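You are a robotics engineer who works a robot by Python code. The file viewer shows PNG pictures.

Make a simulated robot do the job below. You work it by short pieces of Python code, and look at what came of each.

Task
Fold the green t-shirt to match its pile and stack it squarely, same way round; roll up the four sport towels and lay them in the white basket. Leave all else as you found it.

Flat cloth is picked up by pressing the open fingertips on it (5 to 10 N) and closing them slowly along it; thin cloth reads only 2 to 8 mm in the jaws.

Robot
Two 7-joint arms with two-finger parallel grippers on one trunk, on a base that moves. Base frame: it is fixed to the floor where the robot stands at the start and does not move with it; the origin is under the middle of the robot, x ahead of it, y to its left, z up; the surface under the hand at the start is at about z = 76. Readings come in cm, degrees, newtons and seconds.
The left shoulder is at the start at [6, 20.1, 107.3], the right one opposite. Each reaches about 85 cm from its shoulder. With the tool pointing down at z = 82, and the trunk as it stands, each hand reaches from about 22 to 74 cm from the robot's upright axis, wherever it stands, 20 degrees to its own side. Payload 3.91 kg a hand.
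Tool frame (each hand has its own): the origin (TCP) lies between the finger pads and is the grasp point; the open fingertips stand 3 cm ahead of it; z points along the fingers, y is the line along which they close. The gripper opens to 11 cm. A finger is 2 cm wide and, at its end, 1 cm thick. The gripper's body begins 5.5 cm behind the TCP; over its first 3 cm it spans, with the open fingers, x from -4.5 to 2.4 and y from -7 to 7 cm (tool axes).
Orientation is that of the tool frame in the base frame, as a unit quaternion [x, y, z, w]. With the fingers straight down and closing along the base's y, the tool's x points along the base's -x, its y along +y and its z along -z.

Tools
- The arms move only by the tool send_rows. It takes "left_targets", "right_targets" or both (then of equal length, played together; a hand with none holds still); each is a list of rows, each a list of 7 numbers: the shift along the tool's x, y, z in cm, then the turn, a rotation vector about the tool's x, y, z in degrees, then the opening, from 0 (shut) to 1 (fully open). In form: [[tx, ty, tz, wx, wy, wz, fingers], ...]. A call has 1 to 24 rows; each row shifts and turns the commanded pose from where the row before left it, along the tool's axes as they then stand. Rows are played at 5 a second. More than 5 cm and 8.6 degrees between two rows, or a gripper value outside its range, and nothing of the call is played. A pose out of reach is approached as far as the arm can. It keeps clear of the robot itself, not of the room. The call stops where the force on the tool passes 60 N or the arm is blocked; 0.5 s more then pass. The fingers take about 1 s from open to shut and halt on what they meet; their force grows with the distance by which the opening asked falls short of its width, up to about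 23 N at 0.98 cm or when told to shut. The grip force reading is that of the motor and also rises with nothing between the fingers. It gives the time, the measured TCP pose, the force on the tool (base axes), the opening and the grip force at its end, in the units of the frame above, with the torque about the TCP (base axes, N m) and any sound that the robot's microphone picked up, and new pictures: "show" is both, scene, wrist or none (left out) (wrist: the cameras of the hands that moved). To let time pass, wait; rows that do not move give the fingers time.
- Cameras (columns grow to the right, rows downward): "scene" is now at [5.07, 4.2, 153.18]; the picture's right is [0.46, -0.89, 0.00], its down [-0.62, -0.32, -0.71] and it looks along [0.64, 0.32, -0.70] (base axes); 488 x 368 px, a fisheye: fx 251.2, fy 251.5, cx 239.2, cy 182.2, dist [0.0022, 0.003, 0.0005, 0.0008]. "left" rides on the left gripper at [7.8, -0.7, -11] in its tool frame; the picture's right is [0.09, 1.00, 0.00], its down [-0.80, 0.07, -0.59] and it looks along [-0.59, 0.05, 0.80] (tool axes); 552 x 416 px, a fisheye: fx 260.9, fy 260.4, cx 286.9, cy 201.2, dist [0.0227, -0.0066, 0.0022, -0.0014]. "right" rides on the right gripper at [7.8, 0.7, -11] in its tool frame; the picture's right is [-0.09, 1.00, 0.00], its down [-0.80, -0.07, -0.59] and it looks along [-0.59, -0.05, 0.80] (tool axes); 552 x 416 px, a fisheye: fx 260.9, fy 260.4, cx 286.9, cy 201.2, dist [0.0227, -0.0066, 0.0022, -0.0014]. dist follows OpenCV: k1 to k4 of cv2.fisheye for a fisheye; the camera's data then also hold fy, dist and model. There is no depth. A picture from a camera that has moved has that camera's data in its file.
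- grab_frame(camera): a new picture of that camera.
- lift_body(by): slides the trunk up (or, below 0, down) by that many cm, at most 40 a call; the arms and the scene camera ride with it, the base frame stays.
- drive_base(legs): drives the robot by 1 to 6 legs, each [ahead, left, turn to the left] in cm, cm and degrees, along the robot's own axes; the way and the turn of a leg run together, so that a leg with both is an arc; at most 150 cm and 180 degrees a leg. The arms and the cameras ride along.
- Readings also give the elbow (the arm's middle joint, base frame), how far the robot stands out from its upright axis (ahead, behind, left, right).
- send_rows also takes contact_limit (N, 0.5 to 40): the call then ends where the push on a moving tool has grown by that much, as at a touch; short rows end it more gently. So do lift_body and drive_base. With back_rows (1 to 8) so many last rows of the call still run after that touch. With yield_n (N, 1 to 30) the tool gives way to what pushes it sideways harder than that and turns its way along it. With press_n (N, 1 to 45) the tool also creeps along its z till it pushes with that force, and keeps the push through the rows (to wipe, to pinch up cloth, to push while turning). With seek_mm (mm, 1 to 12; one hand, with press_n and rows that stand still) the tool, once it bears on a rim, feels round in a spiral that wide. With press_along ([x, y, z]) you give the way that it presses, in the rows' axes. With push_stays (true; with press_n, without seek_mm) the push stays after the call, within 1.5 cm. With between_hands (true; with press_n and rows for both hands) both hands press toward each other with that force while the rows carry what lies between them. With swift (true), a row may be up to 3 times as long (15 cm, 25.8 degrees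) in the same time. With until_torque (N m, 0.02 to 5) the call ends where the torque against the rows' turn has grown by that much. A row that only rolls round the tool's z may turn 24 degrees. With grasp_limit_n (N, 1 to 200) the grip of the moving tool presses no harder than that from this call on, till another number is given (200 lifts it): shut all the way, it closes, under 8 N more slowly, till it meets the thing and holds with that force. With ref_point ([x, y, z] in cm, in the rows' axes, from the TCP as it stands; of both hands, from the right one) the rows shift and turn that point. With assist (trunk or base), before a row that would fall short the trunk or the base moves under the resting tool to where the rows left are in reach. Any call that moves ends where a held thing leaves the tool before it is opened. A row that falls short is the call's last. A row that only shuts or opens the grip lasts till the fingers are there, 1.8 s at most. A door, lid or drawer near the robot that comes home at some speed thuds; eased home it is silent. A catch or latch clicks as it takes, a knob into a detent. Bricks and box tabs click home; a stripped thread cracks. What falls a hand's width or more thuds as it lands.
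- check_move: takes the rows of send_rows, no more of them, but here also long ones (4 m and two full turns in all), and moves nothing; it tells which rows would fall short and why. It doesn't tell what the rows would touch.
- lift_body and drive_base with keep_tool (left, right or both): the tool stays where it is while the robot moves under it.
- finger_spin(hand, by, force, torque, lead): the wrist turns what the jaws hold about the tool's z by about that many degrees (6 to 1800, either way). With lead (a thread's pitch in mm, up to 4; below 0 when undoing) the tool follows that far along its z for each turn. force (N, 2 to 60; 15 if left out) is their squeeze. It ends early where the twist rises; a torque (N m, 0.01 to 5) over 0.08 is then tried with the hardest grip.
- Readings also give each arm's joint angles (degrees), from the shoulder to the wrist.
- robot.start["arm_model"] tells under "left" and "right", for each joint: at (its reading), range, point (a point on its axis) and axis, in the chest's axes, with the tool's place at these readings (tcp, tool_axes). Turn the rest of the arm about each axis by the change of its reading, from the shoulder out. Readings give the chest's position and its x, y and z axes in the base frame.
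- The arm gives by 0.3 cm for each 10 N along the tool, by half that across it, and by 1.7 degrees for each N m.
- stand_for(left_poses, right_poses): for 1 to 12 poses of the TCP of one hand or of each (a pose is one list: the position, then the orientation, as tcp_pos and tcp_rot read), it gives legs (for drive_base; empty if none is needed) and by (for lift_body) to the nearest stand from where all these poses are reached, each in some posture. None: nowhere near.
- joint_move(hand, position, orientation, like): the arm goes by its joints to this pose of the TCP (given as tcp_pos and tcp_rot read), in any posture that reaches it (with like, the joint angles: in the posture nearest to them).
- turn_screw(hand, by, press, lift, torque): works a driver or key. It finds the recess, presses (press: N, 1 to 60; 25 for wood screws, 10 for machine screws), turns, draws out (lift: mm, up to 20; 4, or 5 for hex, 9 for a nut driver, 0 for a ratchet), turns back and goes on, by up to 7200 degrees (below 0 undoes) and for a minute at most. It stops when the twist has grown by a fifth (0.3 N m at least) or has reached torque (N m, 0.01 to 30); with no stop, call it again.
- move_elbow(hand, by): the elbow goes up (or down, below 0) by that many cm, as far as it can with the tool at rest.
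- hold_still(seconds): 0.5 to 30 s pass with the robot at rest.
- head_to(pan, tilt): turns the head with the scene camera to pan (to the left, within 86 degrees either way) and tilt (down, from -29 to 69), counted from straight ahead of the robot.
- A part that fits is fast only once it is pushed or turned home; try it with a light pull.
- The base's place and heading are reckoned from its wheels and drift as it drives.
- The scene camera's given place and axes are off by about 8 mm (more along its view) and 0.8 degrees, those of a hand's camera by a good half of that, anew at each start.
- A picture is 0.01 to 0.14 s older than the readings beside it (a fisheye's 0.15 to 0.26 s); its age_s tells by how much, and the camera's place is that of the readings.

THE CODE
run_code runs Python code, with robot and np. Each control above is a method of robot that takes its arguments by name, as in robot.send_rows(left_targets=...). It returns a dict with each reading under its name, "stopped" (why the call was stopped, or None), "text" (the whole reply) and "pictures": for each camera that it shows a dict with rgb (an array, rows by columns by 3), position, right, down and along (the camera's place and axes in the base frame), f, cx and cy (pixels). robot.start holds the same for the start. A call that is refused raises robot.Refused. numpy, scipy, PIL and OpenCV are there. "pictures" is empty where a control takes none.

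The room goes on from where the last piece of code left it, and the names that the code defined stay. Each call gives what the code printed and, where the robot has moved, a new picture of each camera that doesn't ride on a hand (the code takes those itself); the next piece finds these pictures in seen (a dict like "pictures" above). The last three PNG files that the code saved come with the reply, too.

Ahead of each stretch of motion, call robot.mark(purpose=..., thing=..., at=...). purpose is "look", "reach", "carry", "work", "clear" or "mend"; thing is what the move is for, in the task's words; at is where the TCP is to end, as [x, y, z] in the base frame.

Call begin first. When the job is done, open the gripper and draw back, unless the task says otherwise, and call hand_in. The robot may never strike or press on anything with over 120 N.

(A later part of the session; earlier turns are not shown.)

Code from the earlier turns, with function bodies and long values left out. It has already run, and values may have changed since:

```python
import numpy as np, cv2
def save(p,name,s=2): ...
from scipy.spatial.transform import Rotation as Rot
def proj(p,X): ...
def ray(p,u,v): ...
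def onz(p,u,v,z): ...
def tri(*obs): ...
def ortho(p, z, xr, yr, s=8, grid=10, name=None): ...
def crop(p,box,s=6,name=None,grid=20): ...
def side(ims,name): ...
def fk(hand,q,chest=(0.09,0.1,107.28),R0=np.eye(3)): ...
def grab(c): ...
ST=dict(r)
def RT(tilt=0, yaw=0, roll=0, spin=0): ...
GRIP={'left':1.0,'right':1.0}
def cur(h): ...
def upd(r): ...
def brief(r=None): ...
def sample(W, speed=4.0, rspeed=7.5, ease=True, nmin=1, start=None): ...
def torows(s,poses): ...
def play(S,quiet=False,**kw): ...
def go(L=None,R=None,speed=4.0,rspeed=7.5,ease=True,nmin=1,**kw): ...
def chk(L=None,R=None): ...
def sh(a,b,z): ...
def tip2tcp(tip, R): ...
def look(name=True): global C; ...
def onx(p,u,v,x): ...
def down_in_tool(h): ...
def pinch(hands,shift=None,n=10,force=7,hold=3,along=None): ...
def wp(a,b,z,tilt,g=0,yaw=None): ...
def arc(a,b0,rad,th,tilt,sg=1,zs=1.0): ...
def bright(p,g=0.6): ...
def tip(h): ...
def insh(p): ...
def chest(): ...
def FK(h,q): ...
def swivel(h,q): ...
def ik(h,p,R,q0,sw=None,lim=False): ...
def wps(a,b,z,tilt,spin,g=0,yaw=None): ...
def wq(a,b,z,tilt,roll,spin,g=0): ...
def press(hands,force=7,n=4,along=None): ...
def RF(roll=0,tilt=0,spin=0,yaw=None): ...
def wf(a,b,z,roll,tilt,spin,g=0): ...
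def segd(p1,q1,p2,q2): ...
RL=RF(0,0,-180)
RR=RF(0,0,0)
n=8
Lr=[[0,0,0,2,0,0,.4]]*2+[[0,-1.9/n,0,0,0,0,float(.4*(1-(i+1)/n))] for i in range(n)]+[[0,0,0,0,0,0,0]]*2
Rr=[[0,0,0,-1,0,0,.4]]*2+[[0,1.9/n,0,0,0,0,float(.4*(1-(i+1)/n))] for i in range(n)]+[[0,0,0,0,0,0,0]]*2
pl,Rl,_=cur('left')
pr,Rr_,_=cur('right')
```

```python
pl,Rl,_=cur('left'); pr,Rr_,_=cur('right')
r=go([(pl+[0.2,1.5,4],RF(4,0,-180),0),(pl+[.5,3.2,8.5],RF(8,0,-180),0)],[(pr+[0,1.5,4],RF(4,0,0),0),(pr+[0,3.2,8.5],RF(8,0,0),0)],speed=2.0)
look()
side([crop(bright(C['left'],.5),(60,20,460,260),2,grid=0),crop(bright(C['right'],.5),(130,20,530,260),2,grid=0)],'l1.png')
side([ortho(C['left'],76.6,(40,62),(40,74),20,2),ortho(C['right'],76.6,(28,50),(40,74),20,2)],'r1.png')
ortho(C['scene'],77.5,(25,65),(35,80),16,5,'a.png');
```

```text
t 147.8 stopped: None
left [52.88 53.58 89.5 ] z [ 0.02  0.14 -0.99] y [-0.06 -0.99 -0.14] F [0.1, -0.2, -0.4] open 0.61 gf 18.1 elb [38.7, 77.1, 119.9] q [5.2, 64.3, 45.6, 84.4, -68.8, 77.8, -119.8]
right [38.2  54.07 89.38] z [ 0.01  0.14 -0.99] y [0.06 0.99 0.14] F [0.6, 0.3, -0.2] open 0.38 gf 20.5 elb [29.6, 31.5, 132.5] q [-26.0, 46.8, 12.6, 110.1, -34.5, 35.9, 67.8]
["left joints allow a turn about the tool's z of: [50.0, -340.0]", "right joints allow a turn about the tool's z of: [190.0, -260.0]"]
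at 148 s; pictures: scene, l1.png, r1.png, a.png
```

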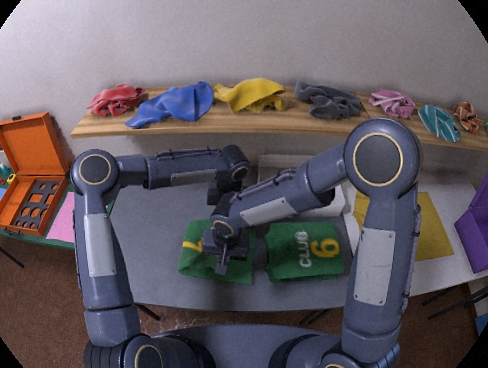

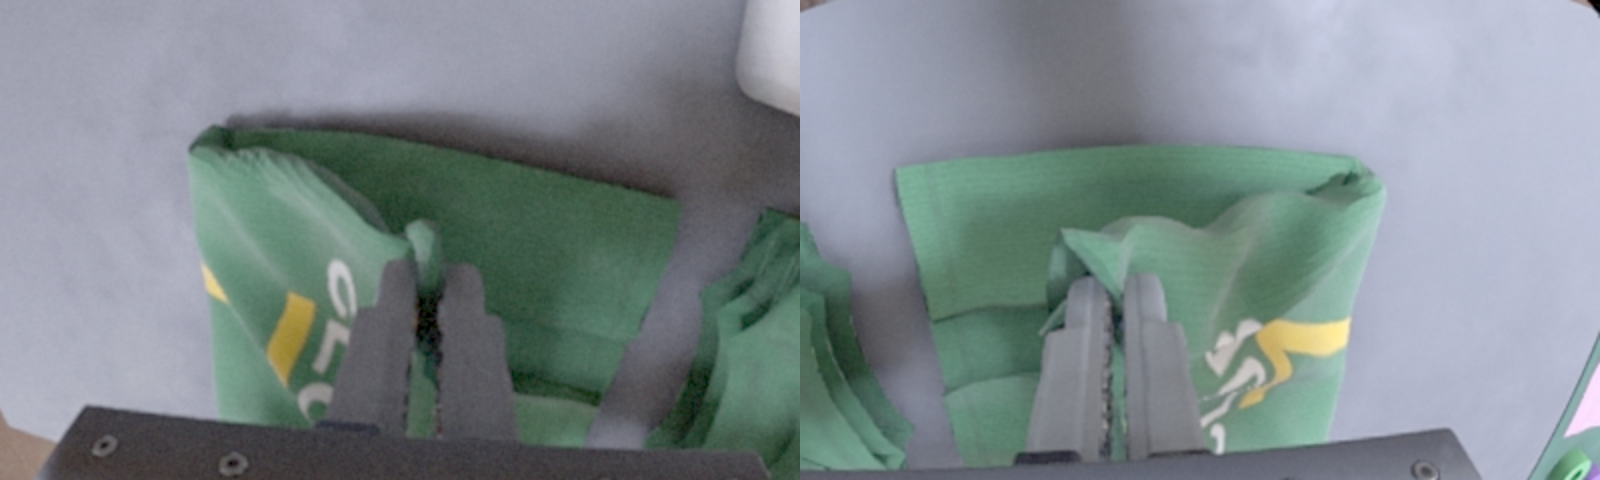

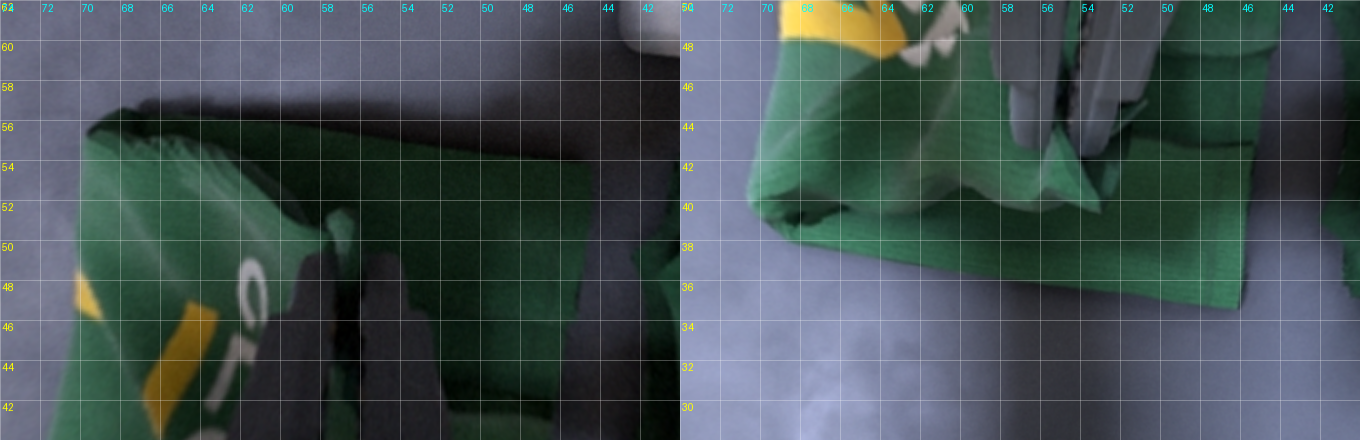

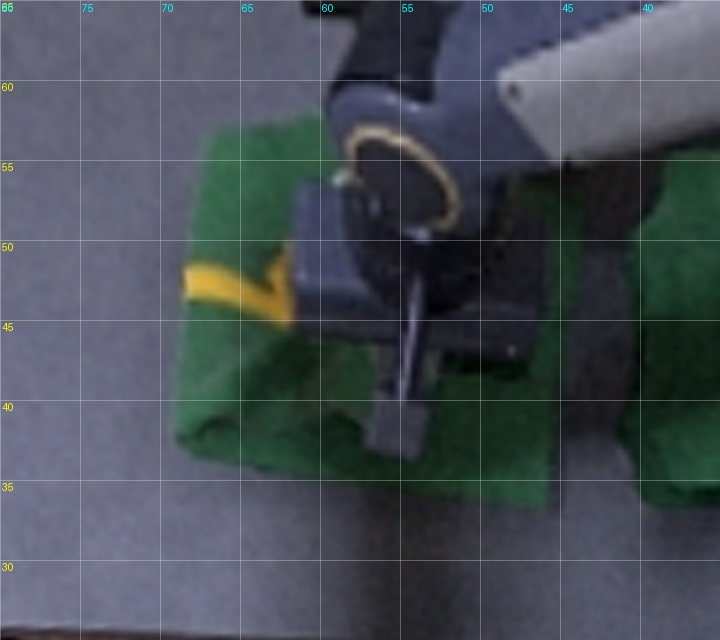

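```python
RL=RF(0,0,-180,yaw=-6); RR=RF(0,0,0,yaw=-6)
r=go([((52.3,49.8,85.8),RF(4,0,-180,yaw=-5),0),((52.0,48.4,81.0),RL,0)],[((37.9,51.6,85.8),RF(4,0,0,yaw=-5),0),((37.7,50.2,80.9),RR,0)],speed=1.6)
look()
side([crop(bright(C['left'],.5),(60,20,460,260),2,grid=0),crop(bright(C['right'],.5),(130,20,530,260),2,grid=0)],'l1.png')
side([ortho(C['left'],76.6,(40,62),(38,70),20,2),ortho(C['right'],76.6,(28,50),(38,70),20,2)],'r1.png')
ortho(C['scene'],77.5,(25,65),(35,80),16,5,'a.png');
```

```text
t 150.3 stopped: None
left [52.03 48.46 81.04] z [-0.01 -0.   -1.  ] y [-0.1  -0.99  0.  ] F [-0.1, 0.1, 0.7] open 0.61 gf 18.7 elb [40.9, 75.0, 114.0] q [5.1, 75.5, 43.7, 82.3, -73.2, 66.5, -118.5]
right [37.63 50.27 80.83] z [ 0.  0. -1.] y [0.11 0.99 0.  ] F [0.5, 0.2, 0.3] open 0.38 gf 21.5 elb [32.3, 36.4, 128.9] q [-29.8, 57.6, 1.7, 111.5, -42.8, 28.0, 76.7]
["left joints allow a turn about the tool's z of: [50.0, -340.0]", "right joints allow a turn about the tool's z of: [190.0, -270.0]"]
at 150 s; pictures: scene, l1.png, r1.png, a.png
```

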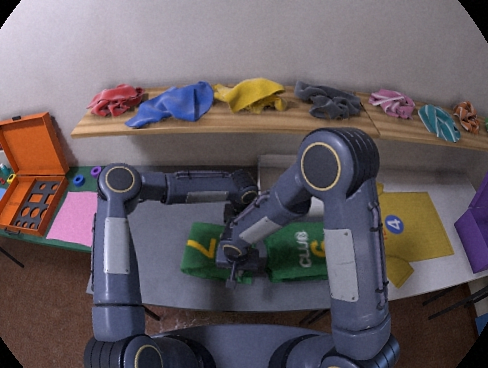

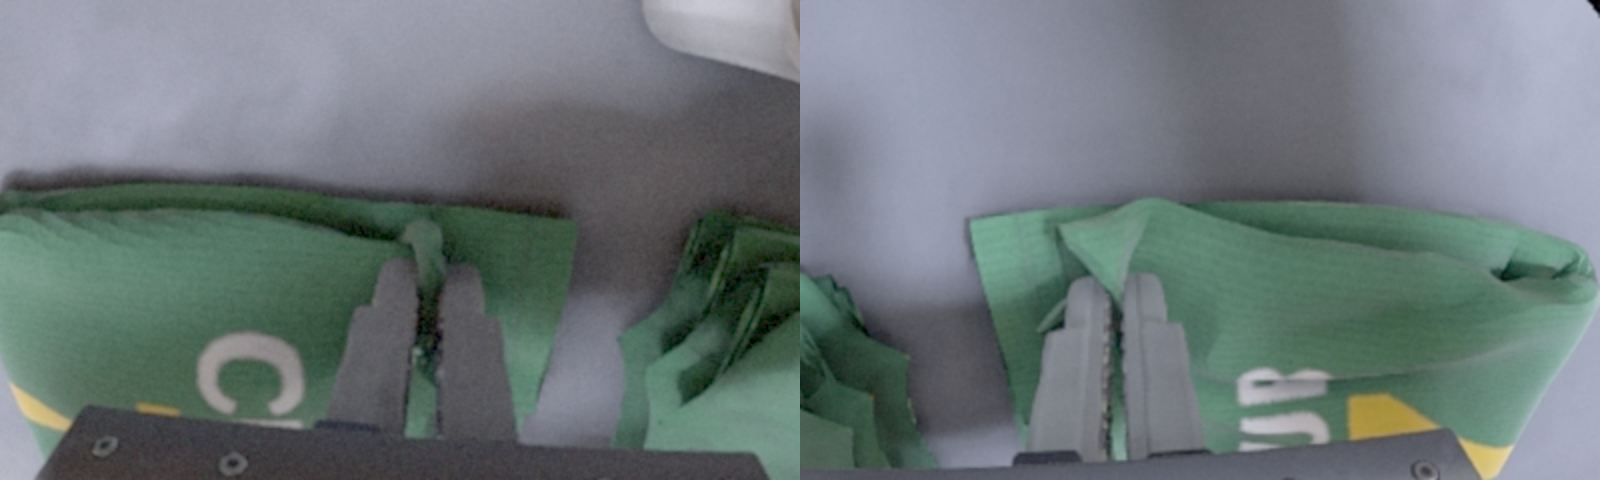

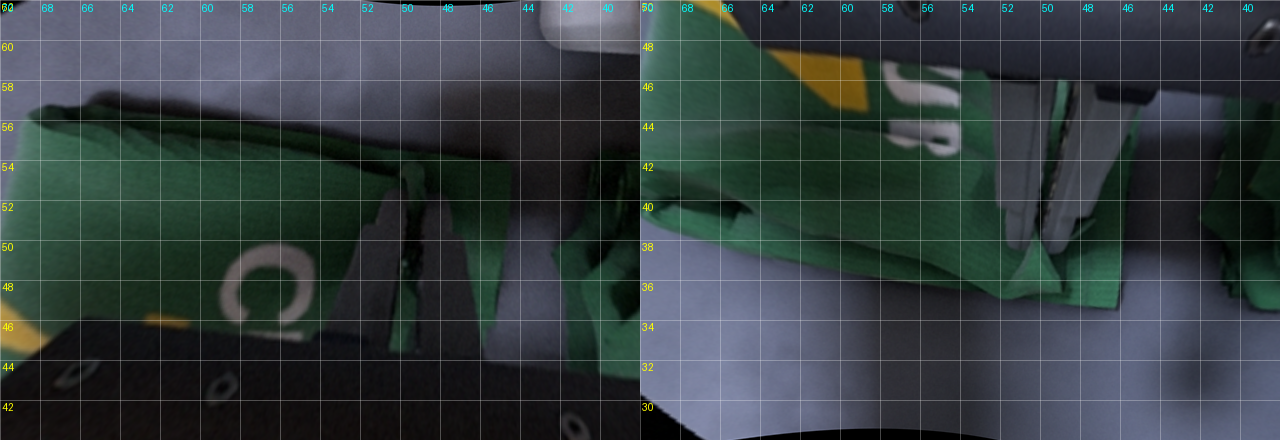

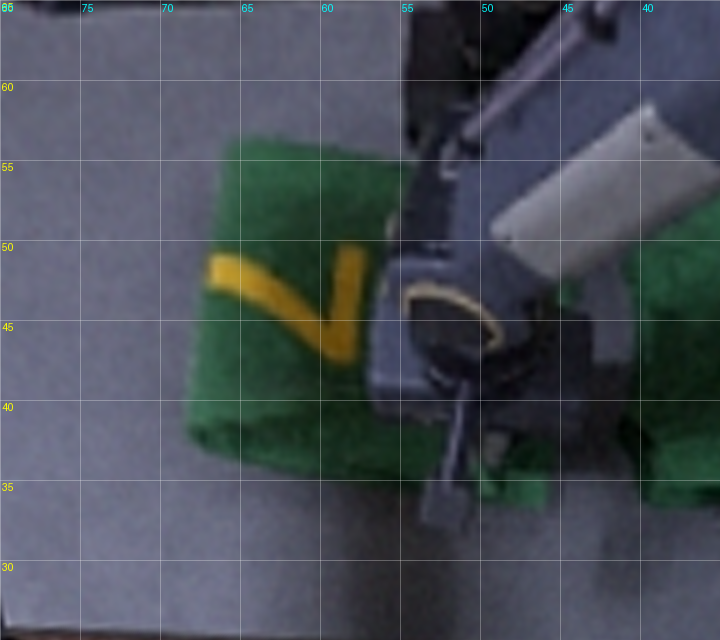

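```python
S={'left':[(np.array([52.0,48.35,81.1]),RL,.15),(np.array([52.0,48.2,81.3]),RL,.33),(np.array([52.0,48.1,81.4]),RL,.5),(np.array([52.0,48.1,81.4]),RL,.5)],
   'right':[(np.array([37.65,50.0,80.9]),RR,.15),(np.array([37.6,49.7,81.1]),RR,.33),(np.array([37.6,49.3,81.3]),RR,.5),(np.array([37.6,49.3,81.3]),RR,.5)]}
play(S)
look()
side([crop(bright(C['left'],.5),(60,20,460,260),2,grid=0),crop(bright(C['right'],.5),(130,20,530,260),2,grid=0)],'l1.png')
side([ortho(C['left'],76.6,(40,62),(38,70),20,2),ortho(C['right'],76.6,(28,50),(38,70),20,2)],'r1.png')
```

```text
t 151.5 stopped: None
left [51.98 48.07 81.38] z [ 0.    0.01 -1.  ] y [-0.11 -0.99 -0.01] F [0.4, 0.1, -0.2] open 5.54 gf 0.1 elb [40.9, 74.5, 114.3] q [4.1, 75.3, 43.6, 82.1, -73.2, 67.0, -118.3]
right [37.58 49.27 81.36] z [ 0.  0. -1.] y [0.11 0.99 0.  ] F [0.1, 0.3, 0.3] open 5.5 gf 0.1 elb [32.1, 35.4, 129.5] q [-28.7, 55.9, 1.6, 112.8, -42.8, 28.0, 75.6]
["left joints allow a turn about the tool's z of: [50.0, -340.0]", "right joints allow a turn about the tool's z of: [190.0, -270.0]"]
at 151 s; pictures: scene, l1.png, r1.png
```

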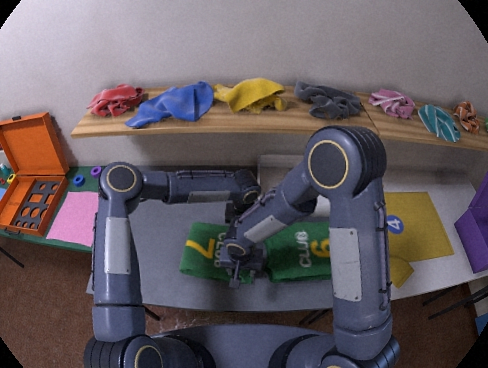

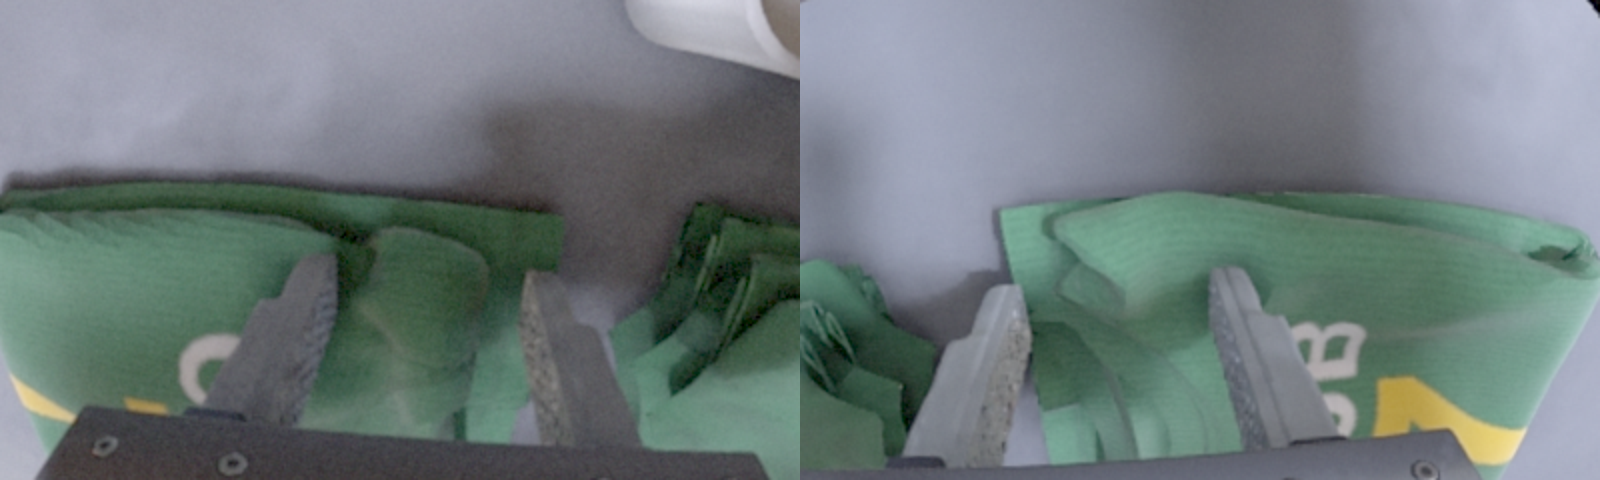

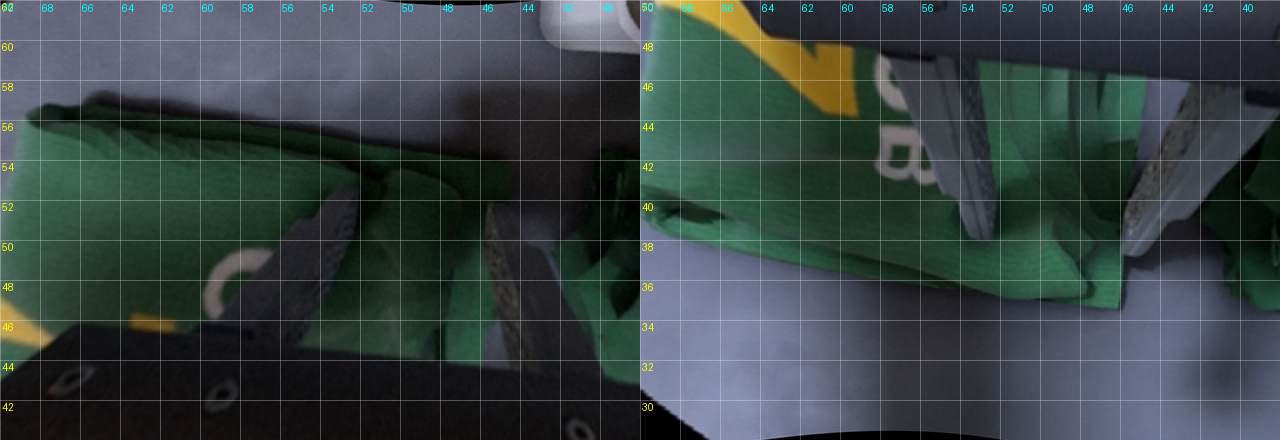

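```python
robot.mark(purpose="reach",thing="green t-shirt, folded packet at its collar end",at=[52,49,79.8])
RL=RF(4,0,-180,yaw=-6); RR=RF(4,0,0,yaw=-6)
r=go([((52.0,47.9,80.3),RL,.5)],[((37.7,49.4,80.2),RR,.5)],speed=1.2,rspeed=3,quiet=True)
press(['left','right'],n=4,force=8,along=[0,0,1]); brief()
r=pinch(['left','right'],{'left':-1.0,'right':1.0},n=10,force=8,along=[0,0,1])
look()
side([crop(bright(C['left'],.5),(60,20,460,260),2,grid=0),crop(bright(C['right'],.5),(130,20,530,260),2,grid=0)],'l1.png')
```

```text
t 153.7 stopped: None
left [52.02 47.87 79.79] z [ 0.01  0.07 -1.  ] y [-0.1  -0.99 -0.07] F [1.2, -0.9, 7.1] open 5.54 gf 0.4 elb [41.3, 72.8, 113.7] q [1.6, 77.4, 41.0, 80.0, -74.5, 68.0, -116.6]
right [37.73 49.43 79.72] z [ 0.01  0.06 -1.  ] y [0.11 0.99 0.06] F [-0.4, -0.7, 5.6] open 5.5 gf 0.0 elb [33.0, 35.5, 128.5] q [-27.4, 57.9, 0.3, 113.4, -44.4, 21.7, 75.6]
["left joints allow a turn about the tool's z of: [50.0, -340.0]", "right joints allow a turn about the tool's z of: [190.0, -270.0]"]
t 156.8 stopped: None
left [52.11 48.78 79.91] z [ 0.01  0.06 -1.  ] y [-0.1  -0.99 -0.06] F [-1.0, -1.5, 7.7] open 1.06 gf 20.6 elb [41.1, 73.5, 113.9] q [2.7, 76.6, 40.9, 80.9, -74.2, 67.6, -117.3]
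right [37.93 50.51 79.72] z [ 0.01  0.06 -1.  ] y [0.1  0.99 0.06] F [0.5, -1.2, 8.8] open 0.77 gf 19.5 elb [33.1, 36.0, 128.2] q [-28.1, 58.9, 1.1, 111.7, -43.5, 22.8, 75.6]
["left joints allow a turn about the tool's z of: [50.0, -340.0]", "right joints allow a turn about the tool's z of: [190.0, -270.0]"]
at 157 s; pictures: scene, l1.png
```

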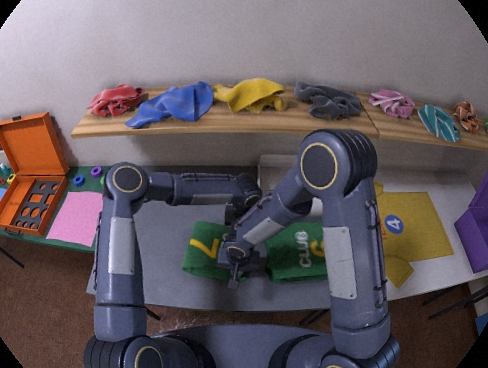

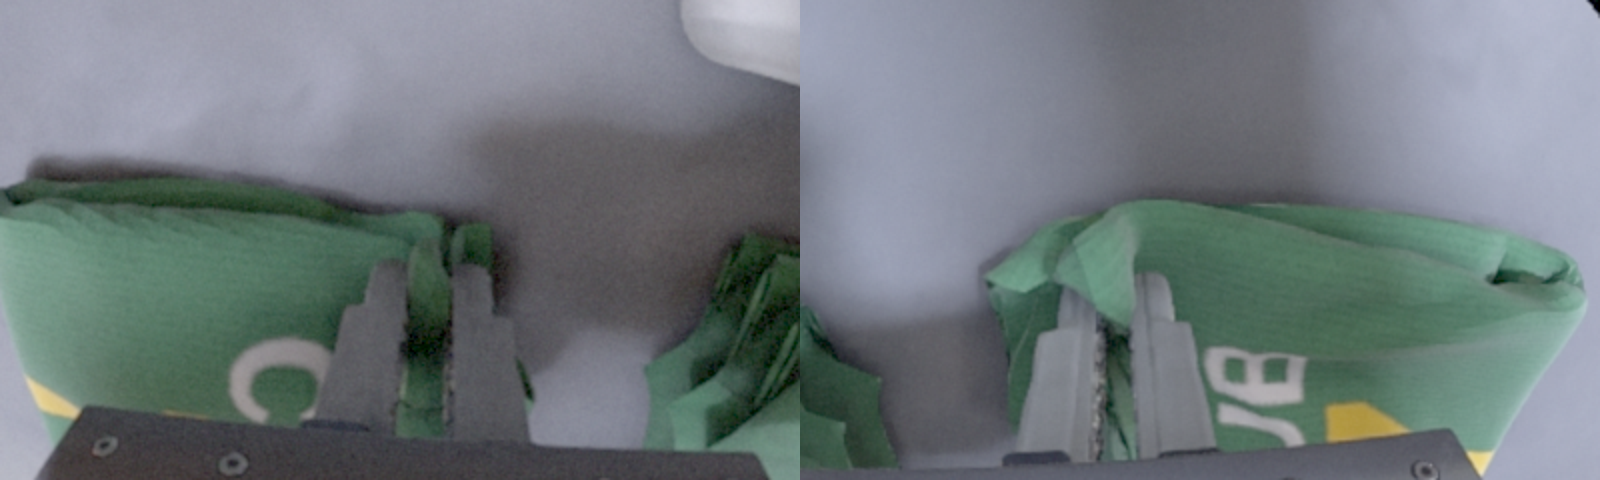

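```python
robot.mark(purpose="carry",thing="green t-shirt, onto its pile",at=[36,36,85.5])
r=go([((51.9,49.3,83),RL,0),((51.0,51.5,88.5),RF(0,0,-180,yaw=-6),0)],[((37.7,51.0,83),RR,0),((36.8,53.1,88.5),RF(0,0,0,yaw=-6),0)],speed=2.2)
look()
side([crop(bright(C['left'],.5),(60,20,460,260),2,grid=0),crop(bright(C['right'],.5),(130,20,530,260),2,grid=0)],'l1.png')
```

```text
t 158.6 stopped: None
left [50.91 51.69 88.19] z [ 0.01  0.01 -1.  ] y [-0.1  -0.99 -0.01] F [0.2, -0.1, -0.6] open 0.96 gf 18.7 elb [38.6, 78.4, 119.2] q [8.1, 64.6, 47.5, 89.5, -68.0, 70.7, -119.4]
right [36.74 53.02 88.28] z [-0.    0.01 -1.  ] y [0.1  0.99 0.01] F [0.3, 0.3, -0.4] open 0.74 gf 18.5 elb [29.0, 34.2, 132.7] q [-31.9, 48.5, 8.5, 110.2, -35.1, 39.9, 73.7]
["left joints allow a turn about the tool's z of: [50.0, -350.0]", "right joints allow a turn about the tool's z of: [180.0, -270.0]"]
at 159 s; pictures: scene, l1.png
```

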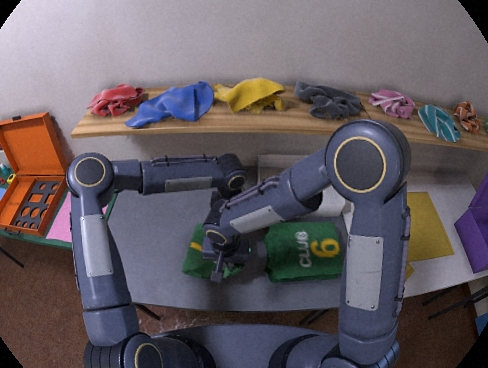

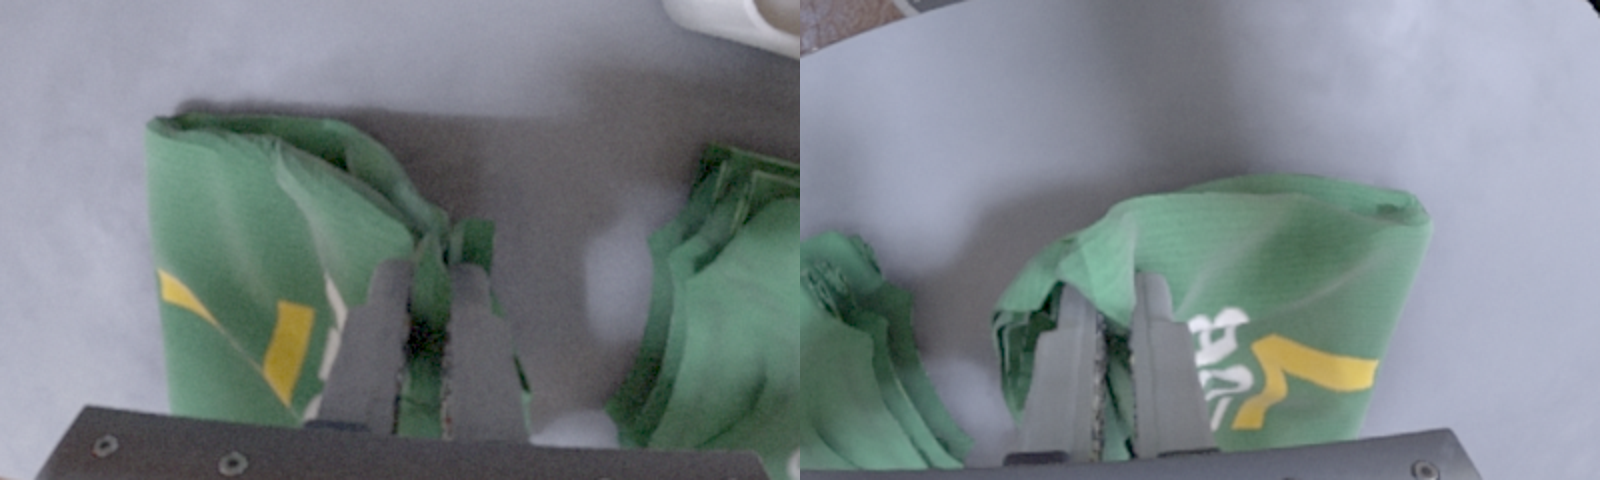

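```python
def pair(c,phi,roll=0,half=7.2,g=0,tl=0,tr=0):
    c=np.array(c,float); u=np.array([np.cos(np.radians(phi)),np.sin(np.radians(phi)),0])
    Ty=lambda t:Rot.from_euler('y',-t,degrees=True)
    Rl=Ty(tl)*RF(roll,0,-180,yaw=phi); Rr=Ty(tr)*RF(roll,0,0,yaw=phi)
    d=np.array([0,0,-3.]); 
    return (c+half*u+d-3*Rl.apply([0,0,1]),Rl,g),(c-half*u+d-3*Rr.apply([0,0,1]),Rr,g)
W=[pair((41.8,55.5,96),-5.6),pair((40,55.5,102),10)]+[pair((40,55.5-(p-10)/168*7,102+4*min(1,(p-10)/60)),p) for p in (35,60,90,120,150,178)]
S=sample({'left':[w[0] for w in W],'right':[w[1] for w in W]},3.0,7)
print(len(S['left']))
x=chk([w[0] for w in W],[w[1] for w in W])
ql=np.array(ST['left_joint angles']); qr=np.array(ST['right_joint angles'])
for l,r_ in W:
    ql,e1=ik('left',l[0],l[1],ql,50); qr,e2=ik('right',r_[0],r_[1],qr,40)
    a=FK('left',ql); b=FK('right',qr)
    print(ql.round(0),round(e1,1),qr.round(0),round(e2,1),round(segd(a[2][3],a[2][5],b[2][5],b[0]),1),round(segd(b[2][3],b[2][5],a[2][5],a[0]),1))
```

```text
31
every row is in reach
[   7.   48.   43.   94.  -53.   70. -127.] 0.0 [-20.  47.  37. 106. -45.  61.  88.] 0.0 11.9 14.4
[  10.   40.   49.   96.  -48.   76. -114.] 0.0 [-16.  38.  44. 107. -39.  68.  69.] 0.0 13.3 14.4
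[ 14.  37.  53.  98. -46.  78. -90.] 0.0 [ -9.  33.  47. 109. -37.  70.  38.] 0.0 14.4 14.4
[ 18.  33.  58. 101. -44.  79. -65.] 0.0 [ -3.  29.  47. 107. -36.  73.   5.] 0.0 14.4 14.4
[ 22.  30.  65. 107. -42.  79. -31.] 0.0 [ -1.  29.  44. 102. -36.  75. -32.] 0.0 14.4 14.4
[ 21.  30.  69. 112. -41.  79.   7.] 0.0 [ -3.  32.  39.  96. -36.  76. -67.] 0.0 14.4 14.4
[ 12.  32.  68. 113. -41.  79.  46.] 0.0 [ -7.  36.  35.  89. -37.  77. -98.] 0.0 14.4 14.3
[  1.  36.  64. 109. -42.  79.  80.] 0.0 [ -10.   40.   34.   85.  -37.   78. -125.] 0.0 14.4 11.9
at 159 s; pictures: scene
```

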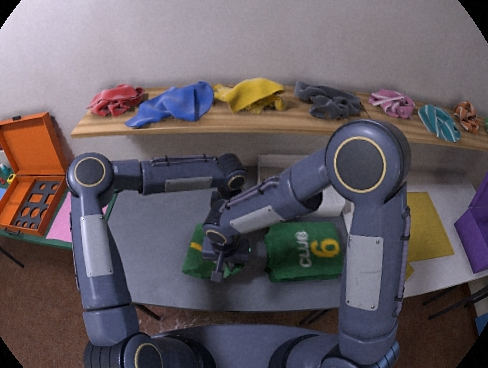

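```python
r=play(S)
if not r['stopped'] and 'short' not in r['text']:
    r=upd(robot.drive_base(legs=[[-0.3,-20,0]])); brief(); print(ST['robot x, y, heading'],ST['chest position'])
look(); save(C['scene'],'a.png',2)
side([crop(bright(C['left'],.6),(0,0,552,260),2,grid=0),crop(bright(C['right'],.6),(0,0,552,260),2,grid=0)],'l1.png')
side([ortho(C[c],81.5,(28,60),(8,48),12,5) for c in ('scene','left','right')],'r1.png')
```

```text
t 166.4 stopped: None
left [ 32.82  48.7  106.02] z [-0.  0. -1.] y [0.04 1.   0.  ] F [0.7, 0.5, -0.7] open 0.74 gf 13.4 elb [22.0, 76.0, 137.3] q [-18.6, 25.1, 35.2, 108.8, -27.8, 70.0, 66.5]
right [ 47.15  48.17 105.97] z [-0.01  0.   -1.  ] y [-0.04 -1.   -0.  ] F [-0.2, 0.1, -0.2] open 0.64 gf 16.0 elb [31.0, 21.6, 129.8] q [-1.3, 44.6, 49.8, 85.4, -46.2, 83.9, -118.8]
["left joints allow a turn about the tool's z of: [270.0, -120.0]", "right joints allow a turn about the tool's z of: [320.0, -60.0]"]
t 168.8 stopped: None
left [ 32.11  29.06 106.02] z [-0.  0. -1.] y [0.04 1.   0.  ] F [0.7, 0.2, -0.9] open 0.74 gf 13.4 elb [21.2, 56.3, 137.3] q [-18.6, 25.1, 35.2, 108.8, -27.9, 70.0, 66.4]
right [ 46.48  28.55 105.97] z [-0.01  0.   -1.  ] y [-0.04 -1.   -0.  ] F [-0.3, 0.2, -0.2] open 0.64 gf 15.9 elb [30.3, 1.9, 129.8] q [-1.3, 44.6, 49.8, 85.3, -46.2, 83.9, -118.8]
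[1.08, 30.49, -1.1] [1.31, 30.29, 106.99]
at 171 s; pictures: scene, a.png, r1.png
```

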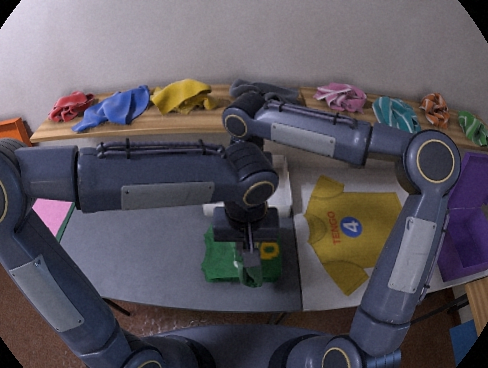

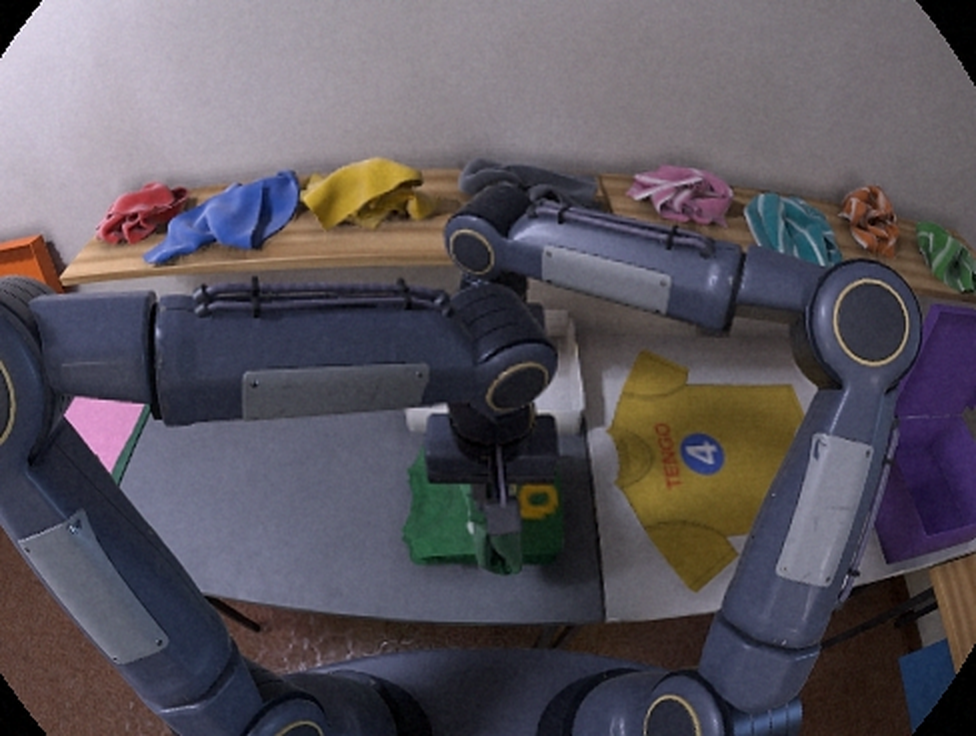

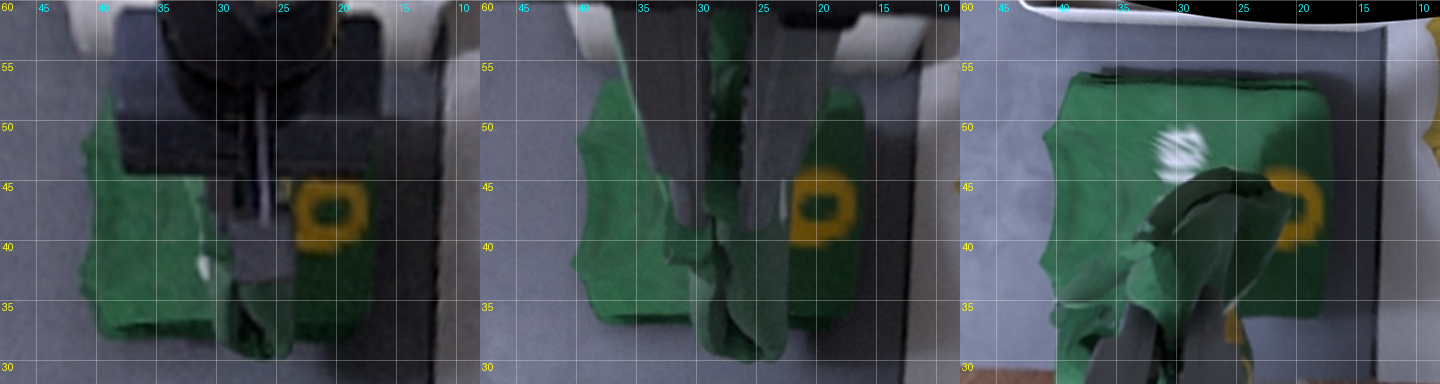

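```python
side([crop(bright(C['left'],.6),(180,40,400,260),3,grid=20),crop(bright(C['right'],.6),(180,40,400,260),3,grid=20),crop(bright(C['scene'],.6),(200,220,290,300),6,grid=10)],'h1.png')
```

```text
at 171 s; pictures: h1.png
```

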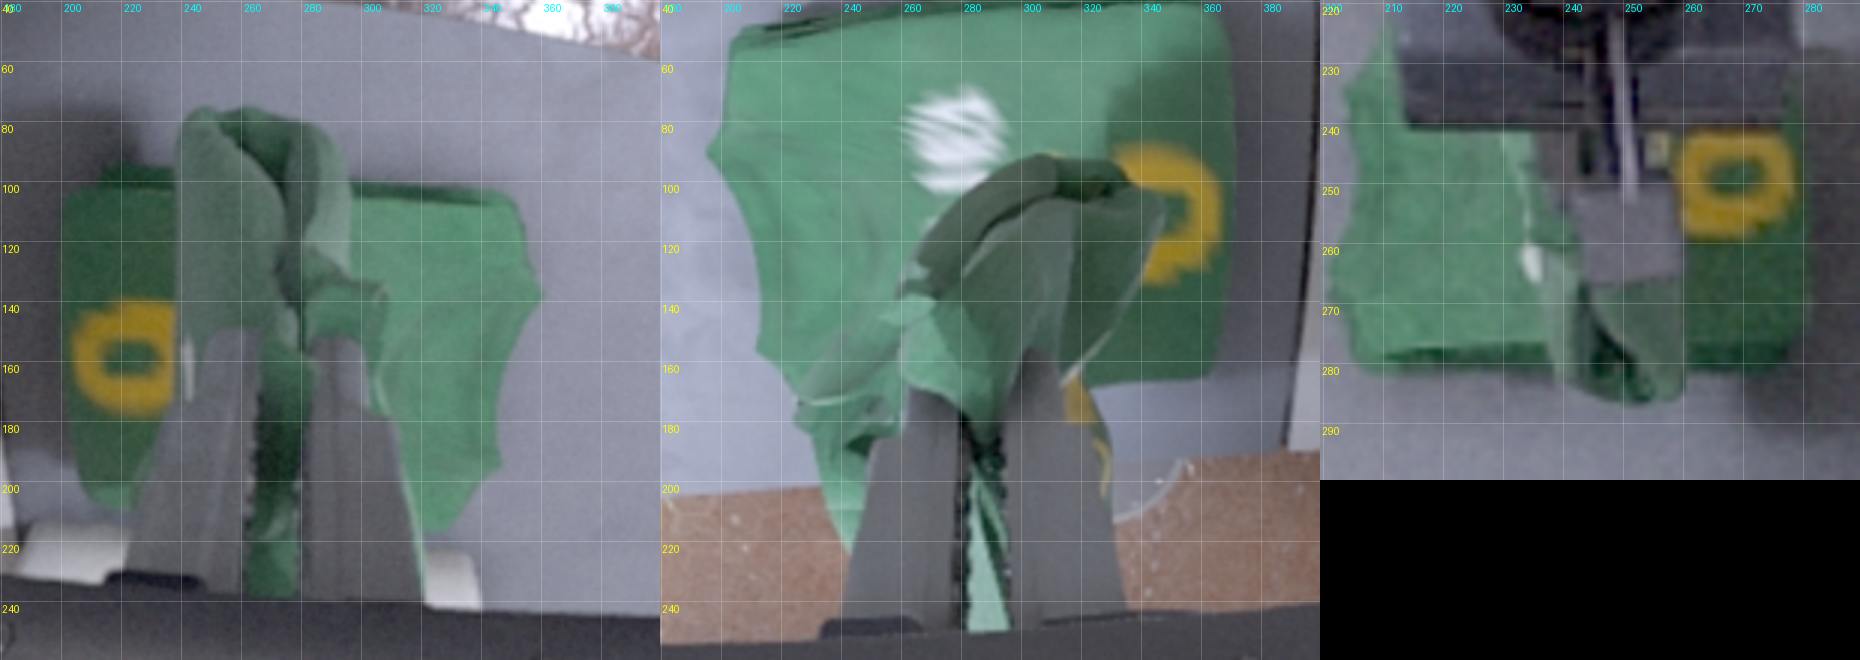

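```python
print('near bottom',onz(C['left'],256,77,85.3),tri((C['left'],256,76),(C['scene'],251,286.5)))
print('far bottom',onz(C['right'],322,95,85.3),onz(C['right'],345,105,85.3))
W=[pair((42.2,21.5,105),178,tl=6,tr=10),pair((42.6,20.2,103),178,tl=6,tr=10),pair((42.7,23,100.2),178,tl=6,tr=10),pair((42.9,27.3,95.8),178,tl=5,tr=9),pair((43.05,31.5,90.6),178,tl=2,tr=3),pair((43.15,33.9,86.8),178)]
x=chk([w[0] for w in W],[w[1] for w in W])
for l,r_ in W: print(r_[0]+r_[1].apply([10.5,0,-13]), l[0])
```

```text
near bottom [29.43 25.29 85.3 ] (array([28.99, 26.02, 85.9 ]), [0.7004551564161731, 0.7004551564161763])
far bottom [46.27 24.32 85.3 ] [44.74 21.54 85.3 ]
every row is in reach
[ 56.95  20.88 119.58] [ 34.69  21.75 104.98]
[ 57.35  19.58 117.58] [ 35.09  20.45 102.98]
[ 57.45  22.38 114.78] [ 35.19  23.25 100.18]
[ 57.96  26.68 110.24] [35.44 27.55 95.79]
[ 59.89  30.88 104.13] [35.75 31.75 90.6 ]
[60.84 33.28 99.8 ] [35.95 34.15 86.8 ]
at 171 s; pictures: scene
```

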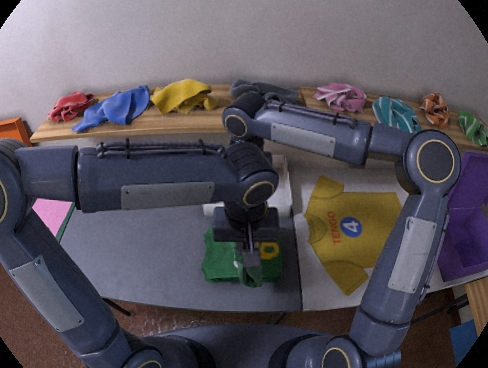

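```python
W=[pair((42.4,23.0,105),178,tl=6,tr=10),pair((42.9,21.6,102.8),178,tl=6,tr=10),pair((43.0,23.6,99.8),178,tl=6,tr=10),pair((43.0,27.3,95.8),178,tl=5,tr=9)]
r=go([w[0] for w in W],[w[1] for w in W],speed=1.6,rspeed=4)
look()
side([crop(bright(C['left'],.6),(120,20,440,260),3,grid=0),crop(bright(C['right'],.6),(140,20,460,260),3,grid=0)],'h1.png')
side([ortho(C[c],82.5,(28,60),(8,48),12,5) for c in ('scene','left','right')],'r1.png')
```

```text
t 174.2 stopped: None
left [35.54 27.55 95.76] z [ 0.09  0.   -1.  ] y [0.04 1.   0.  ] F [1.0, 0.1, -0.2] open 0.74 gf 13.4 elb [27.0, 52.0, 134.6] q [-21.3, 38.2, 26.7, 113.2, -44.4, 52.9, 76.5]
right [49.72 27.04 95.82] z [ 0.16 -0.   -0.99] y [-0.03 -1.   -0.  ] F [-0.3, 0.4, 0.4] open 0.64 gf 15.0 elb [32.5, 1.3, 127.1] q [2.0, 50.0, 42.9, 95.1, -62.0, 65.4, -112.5]
["left joints allow a turn about the tool's z of: [160.0, -150.0]", "right joints allow a turn about the tool's z of: [330.0, -60.0]"]
at 174 s; pictures: scene, h1.png, r1.png
```

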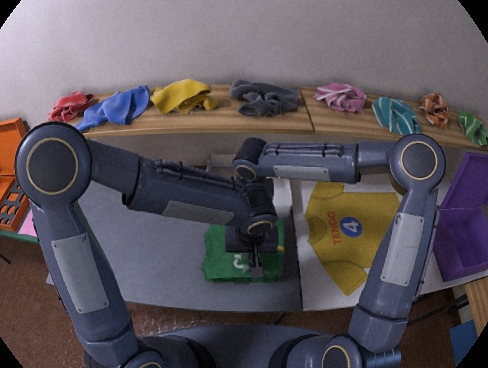

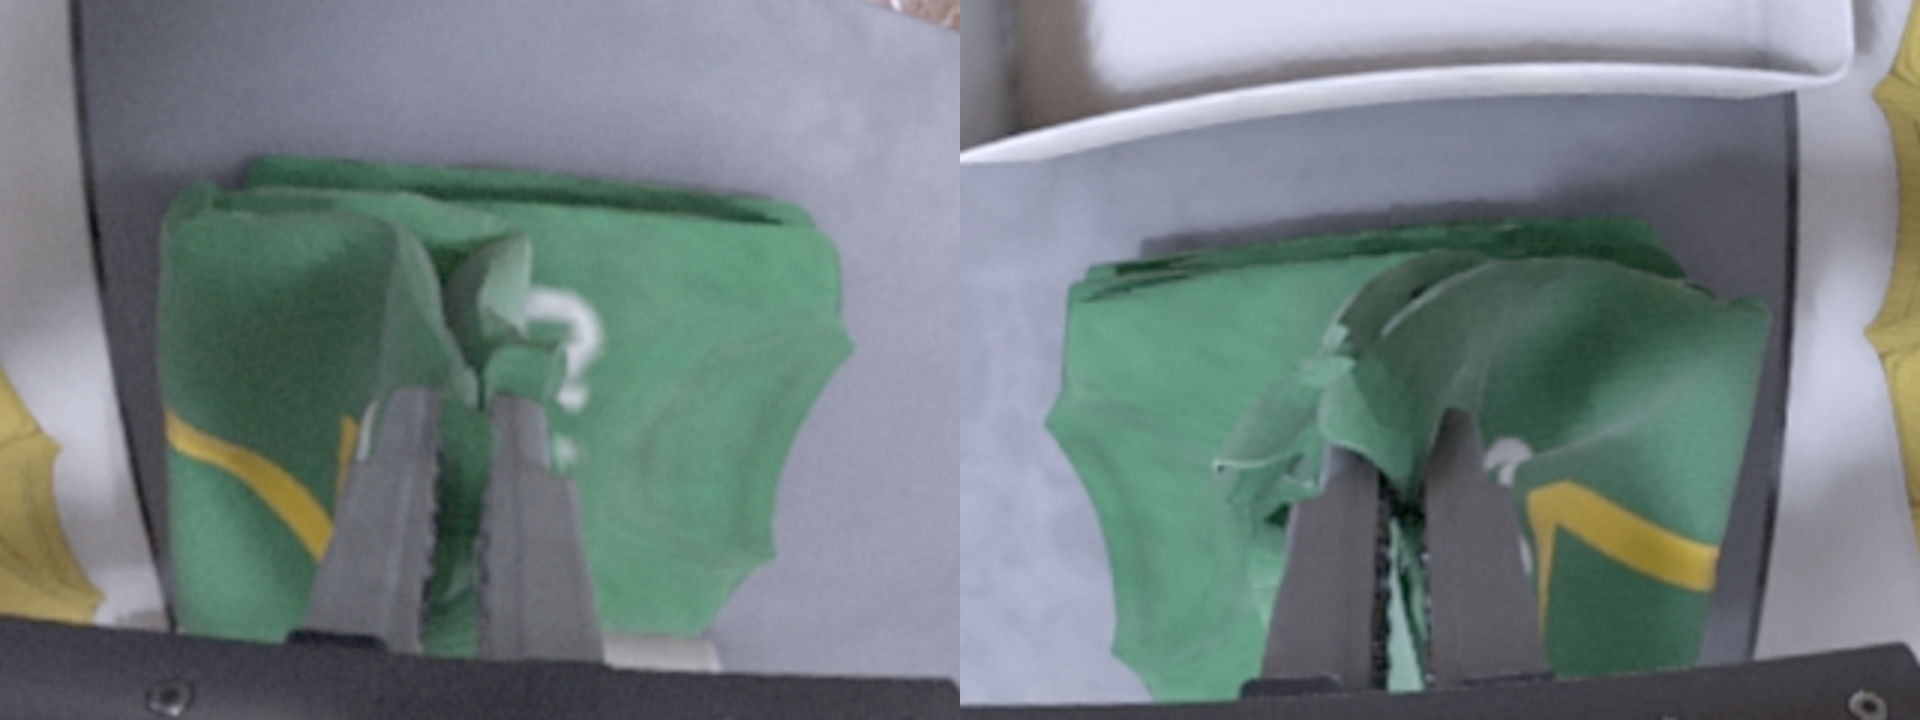

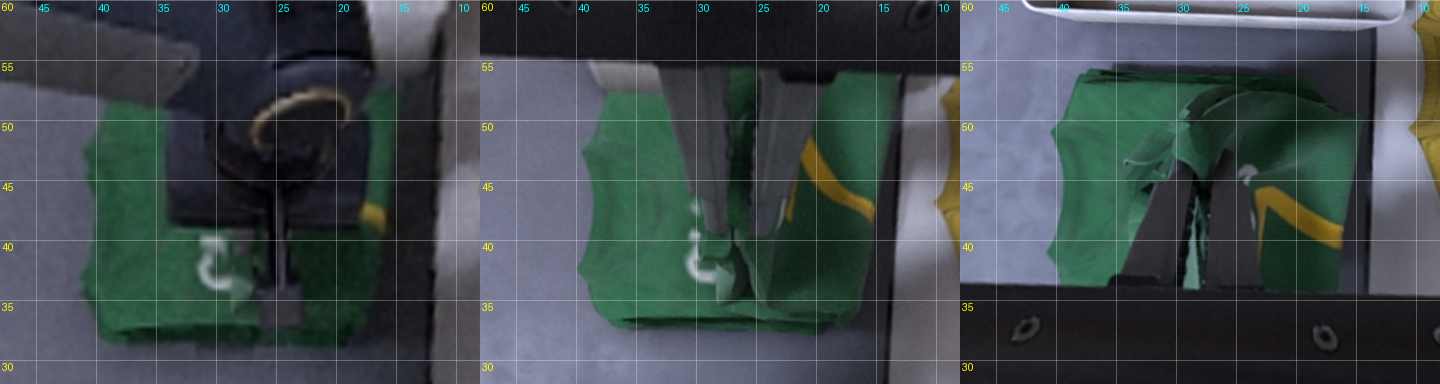

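```python
W=[pair((43.15,31.2,91.4),178.5,tl=2,tr=3),pair((43.3,33.4,87.0),179)]
r=go([w[0] for w in W],[w[1] for w in W],speed=1.6,rspeed=4)
look()
side([crop(bright(C['left'],.6),(60,20,440,260),2,grid=0),crop(bright(C['right'],.6),(140,20,520,260),2,grid=0)],'h1.png')
side([ortho(C[c],82.8,(28,60),(8,48),12,5) for c in ('scene','left','right')],'r1.png')
```

```text
t 176.3 stopped: None
left [36.08 33.55 87.06] z [ 0.  0. -1.] y [0.01 1.   0.  ] F [0.3, -0.3, 3.2] open 0.77 gf 14.0 elb [30.7, 53.0, 131.5] q [-13.4, 44.8, 18.1, 119.1, -51.6, 40.2, 74.4]
right [50.53 33.31 87.14] z [ 0. -0. -1.] y [-0.02 -1.   -0.  ] F [-0.7, 0.3, 2.5] open 0.64 gf 15.9 elb [37.8, 7.5, 120.1] q [-4.7, 67.5, 38.4, 81.3, -60.7, 66.6, -114.6]
["left joints allow a turn about the tool's z of: [260.0, -200.0]", "right joints allow a turn about the tool's z of: [340.0, -60.0]"]
at 179 s; pictures: scene, h1.png, r1.png
```

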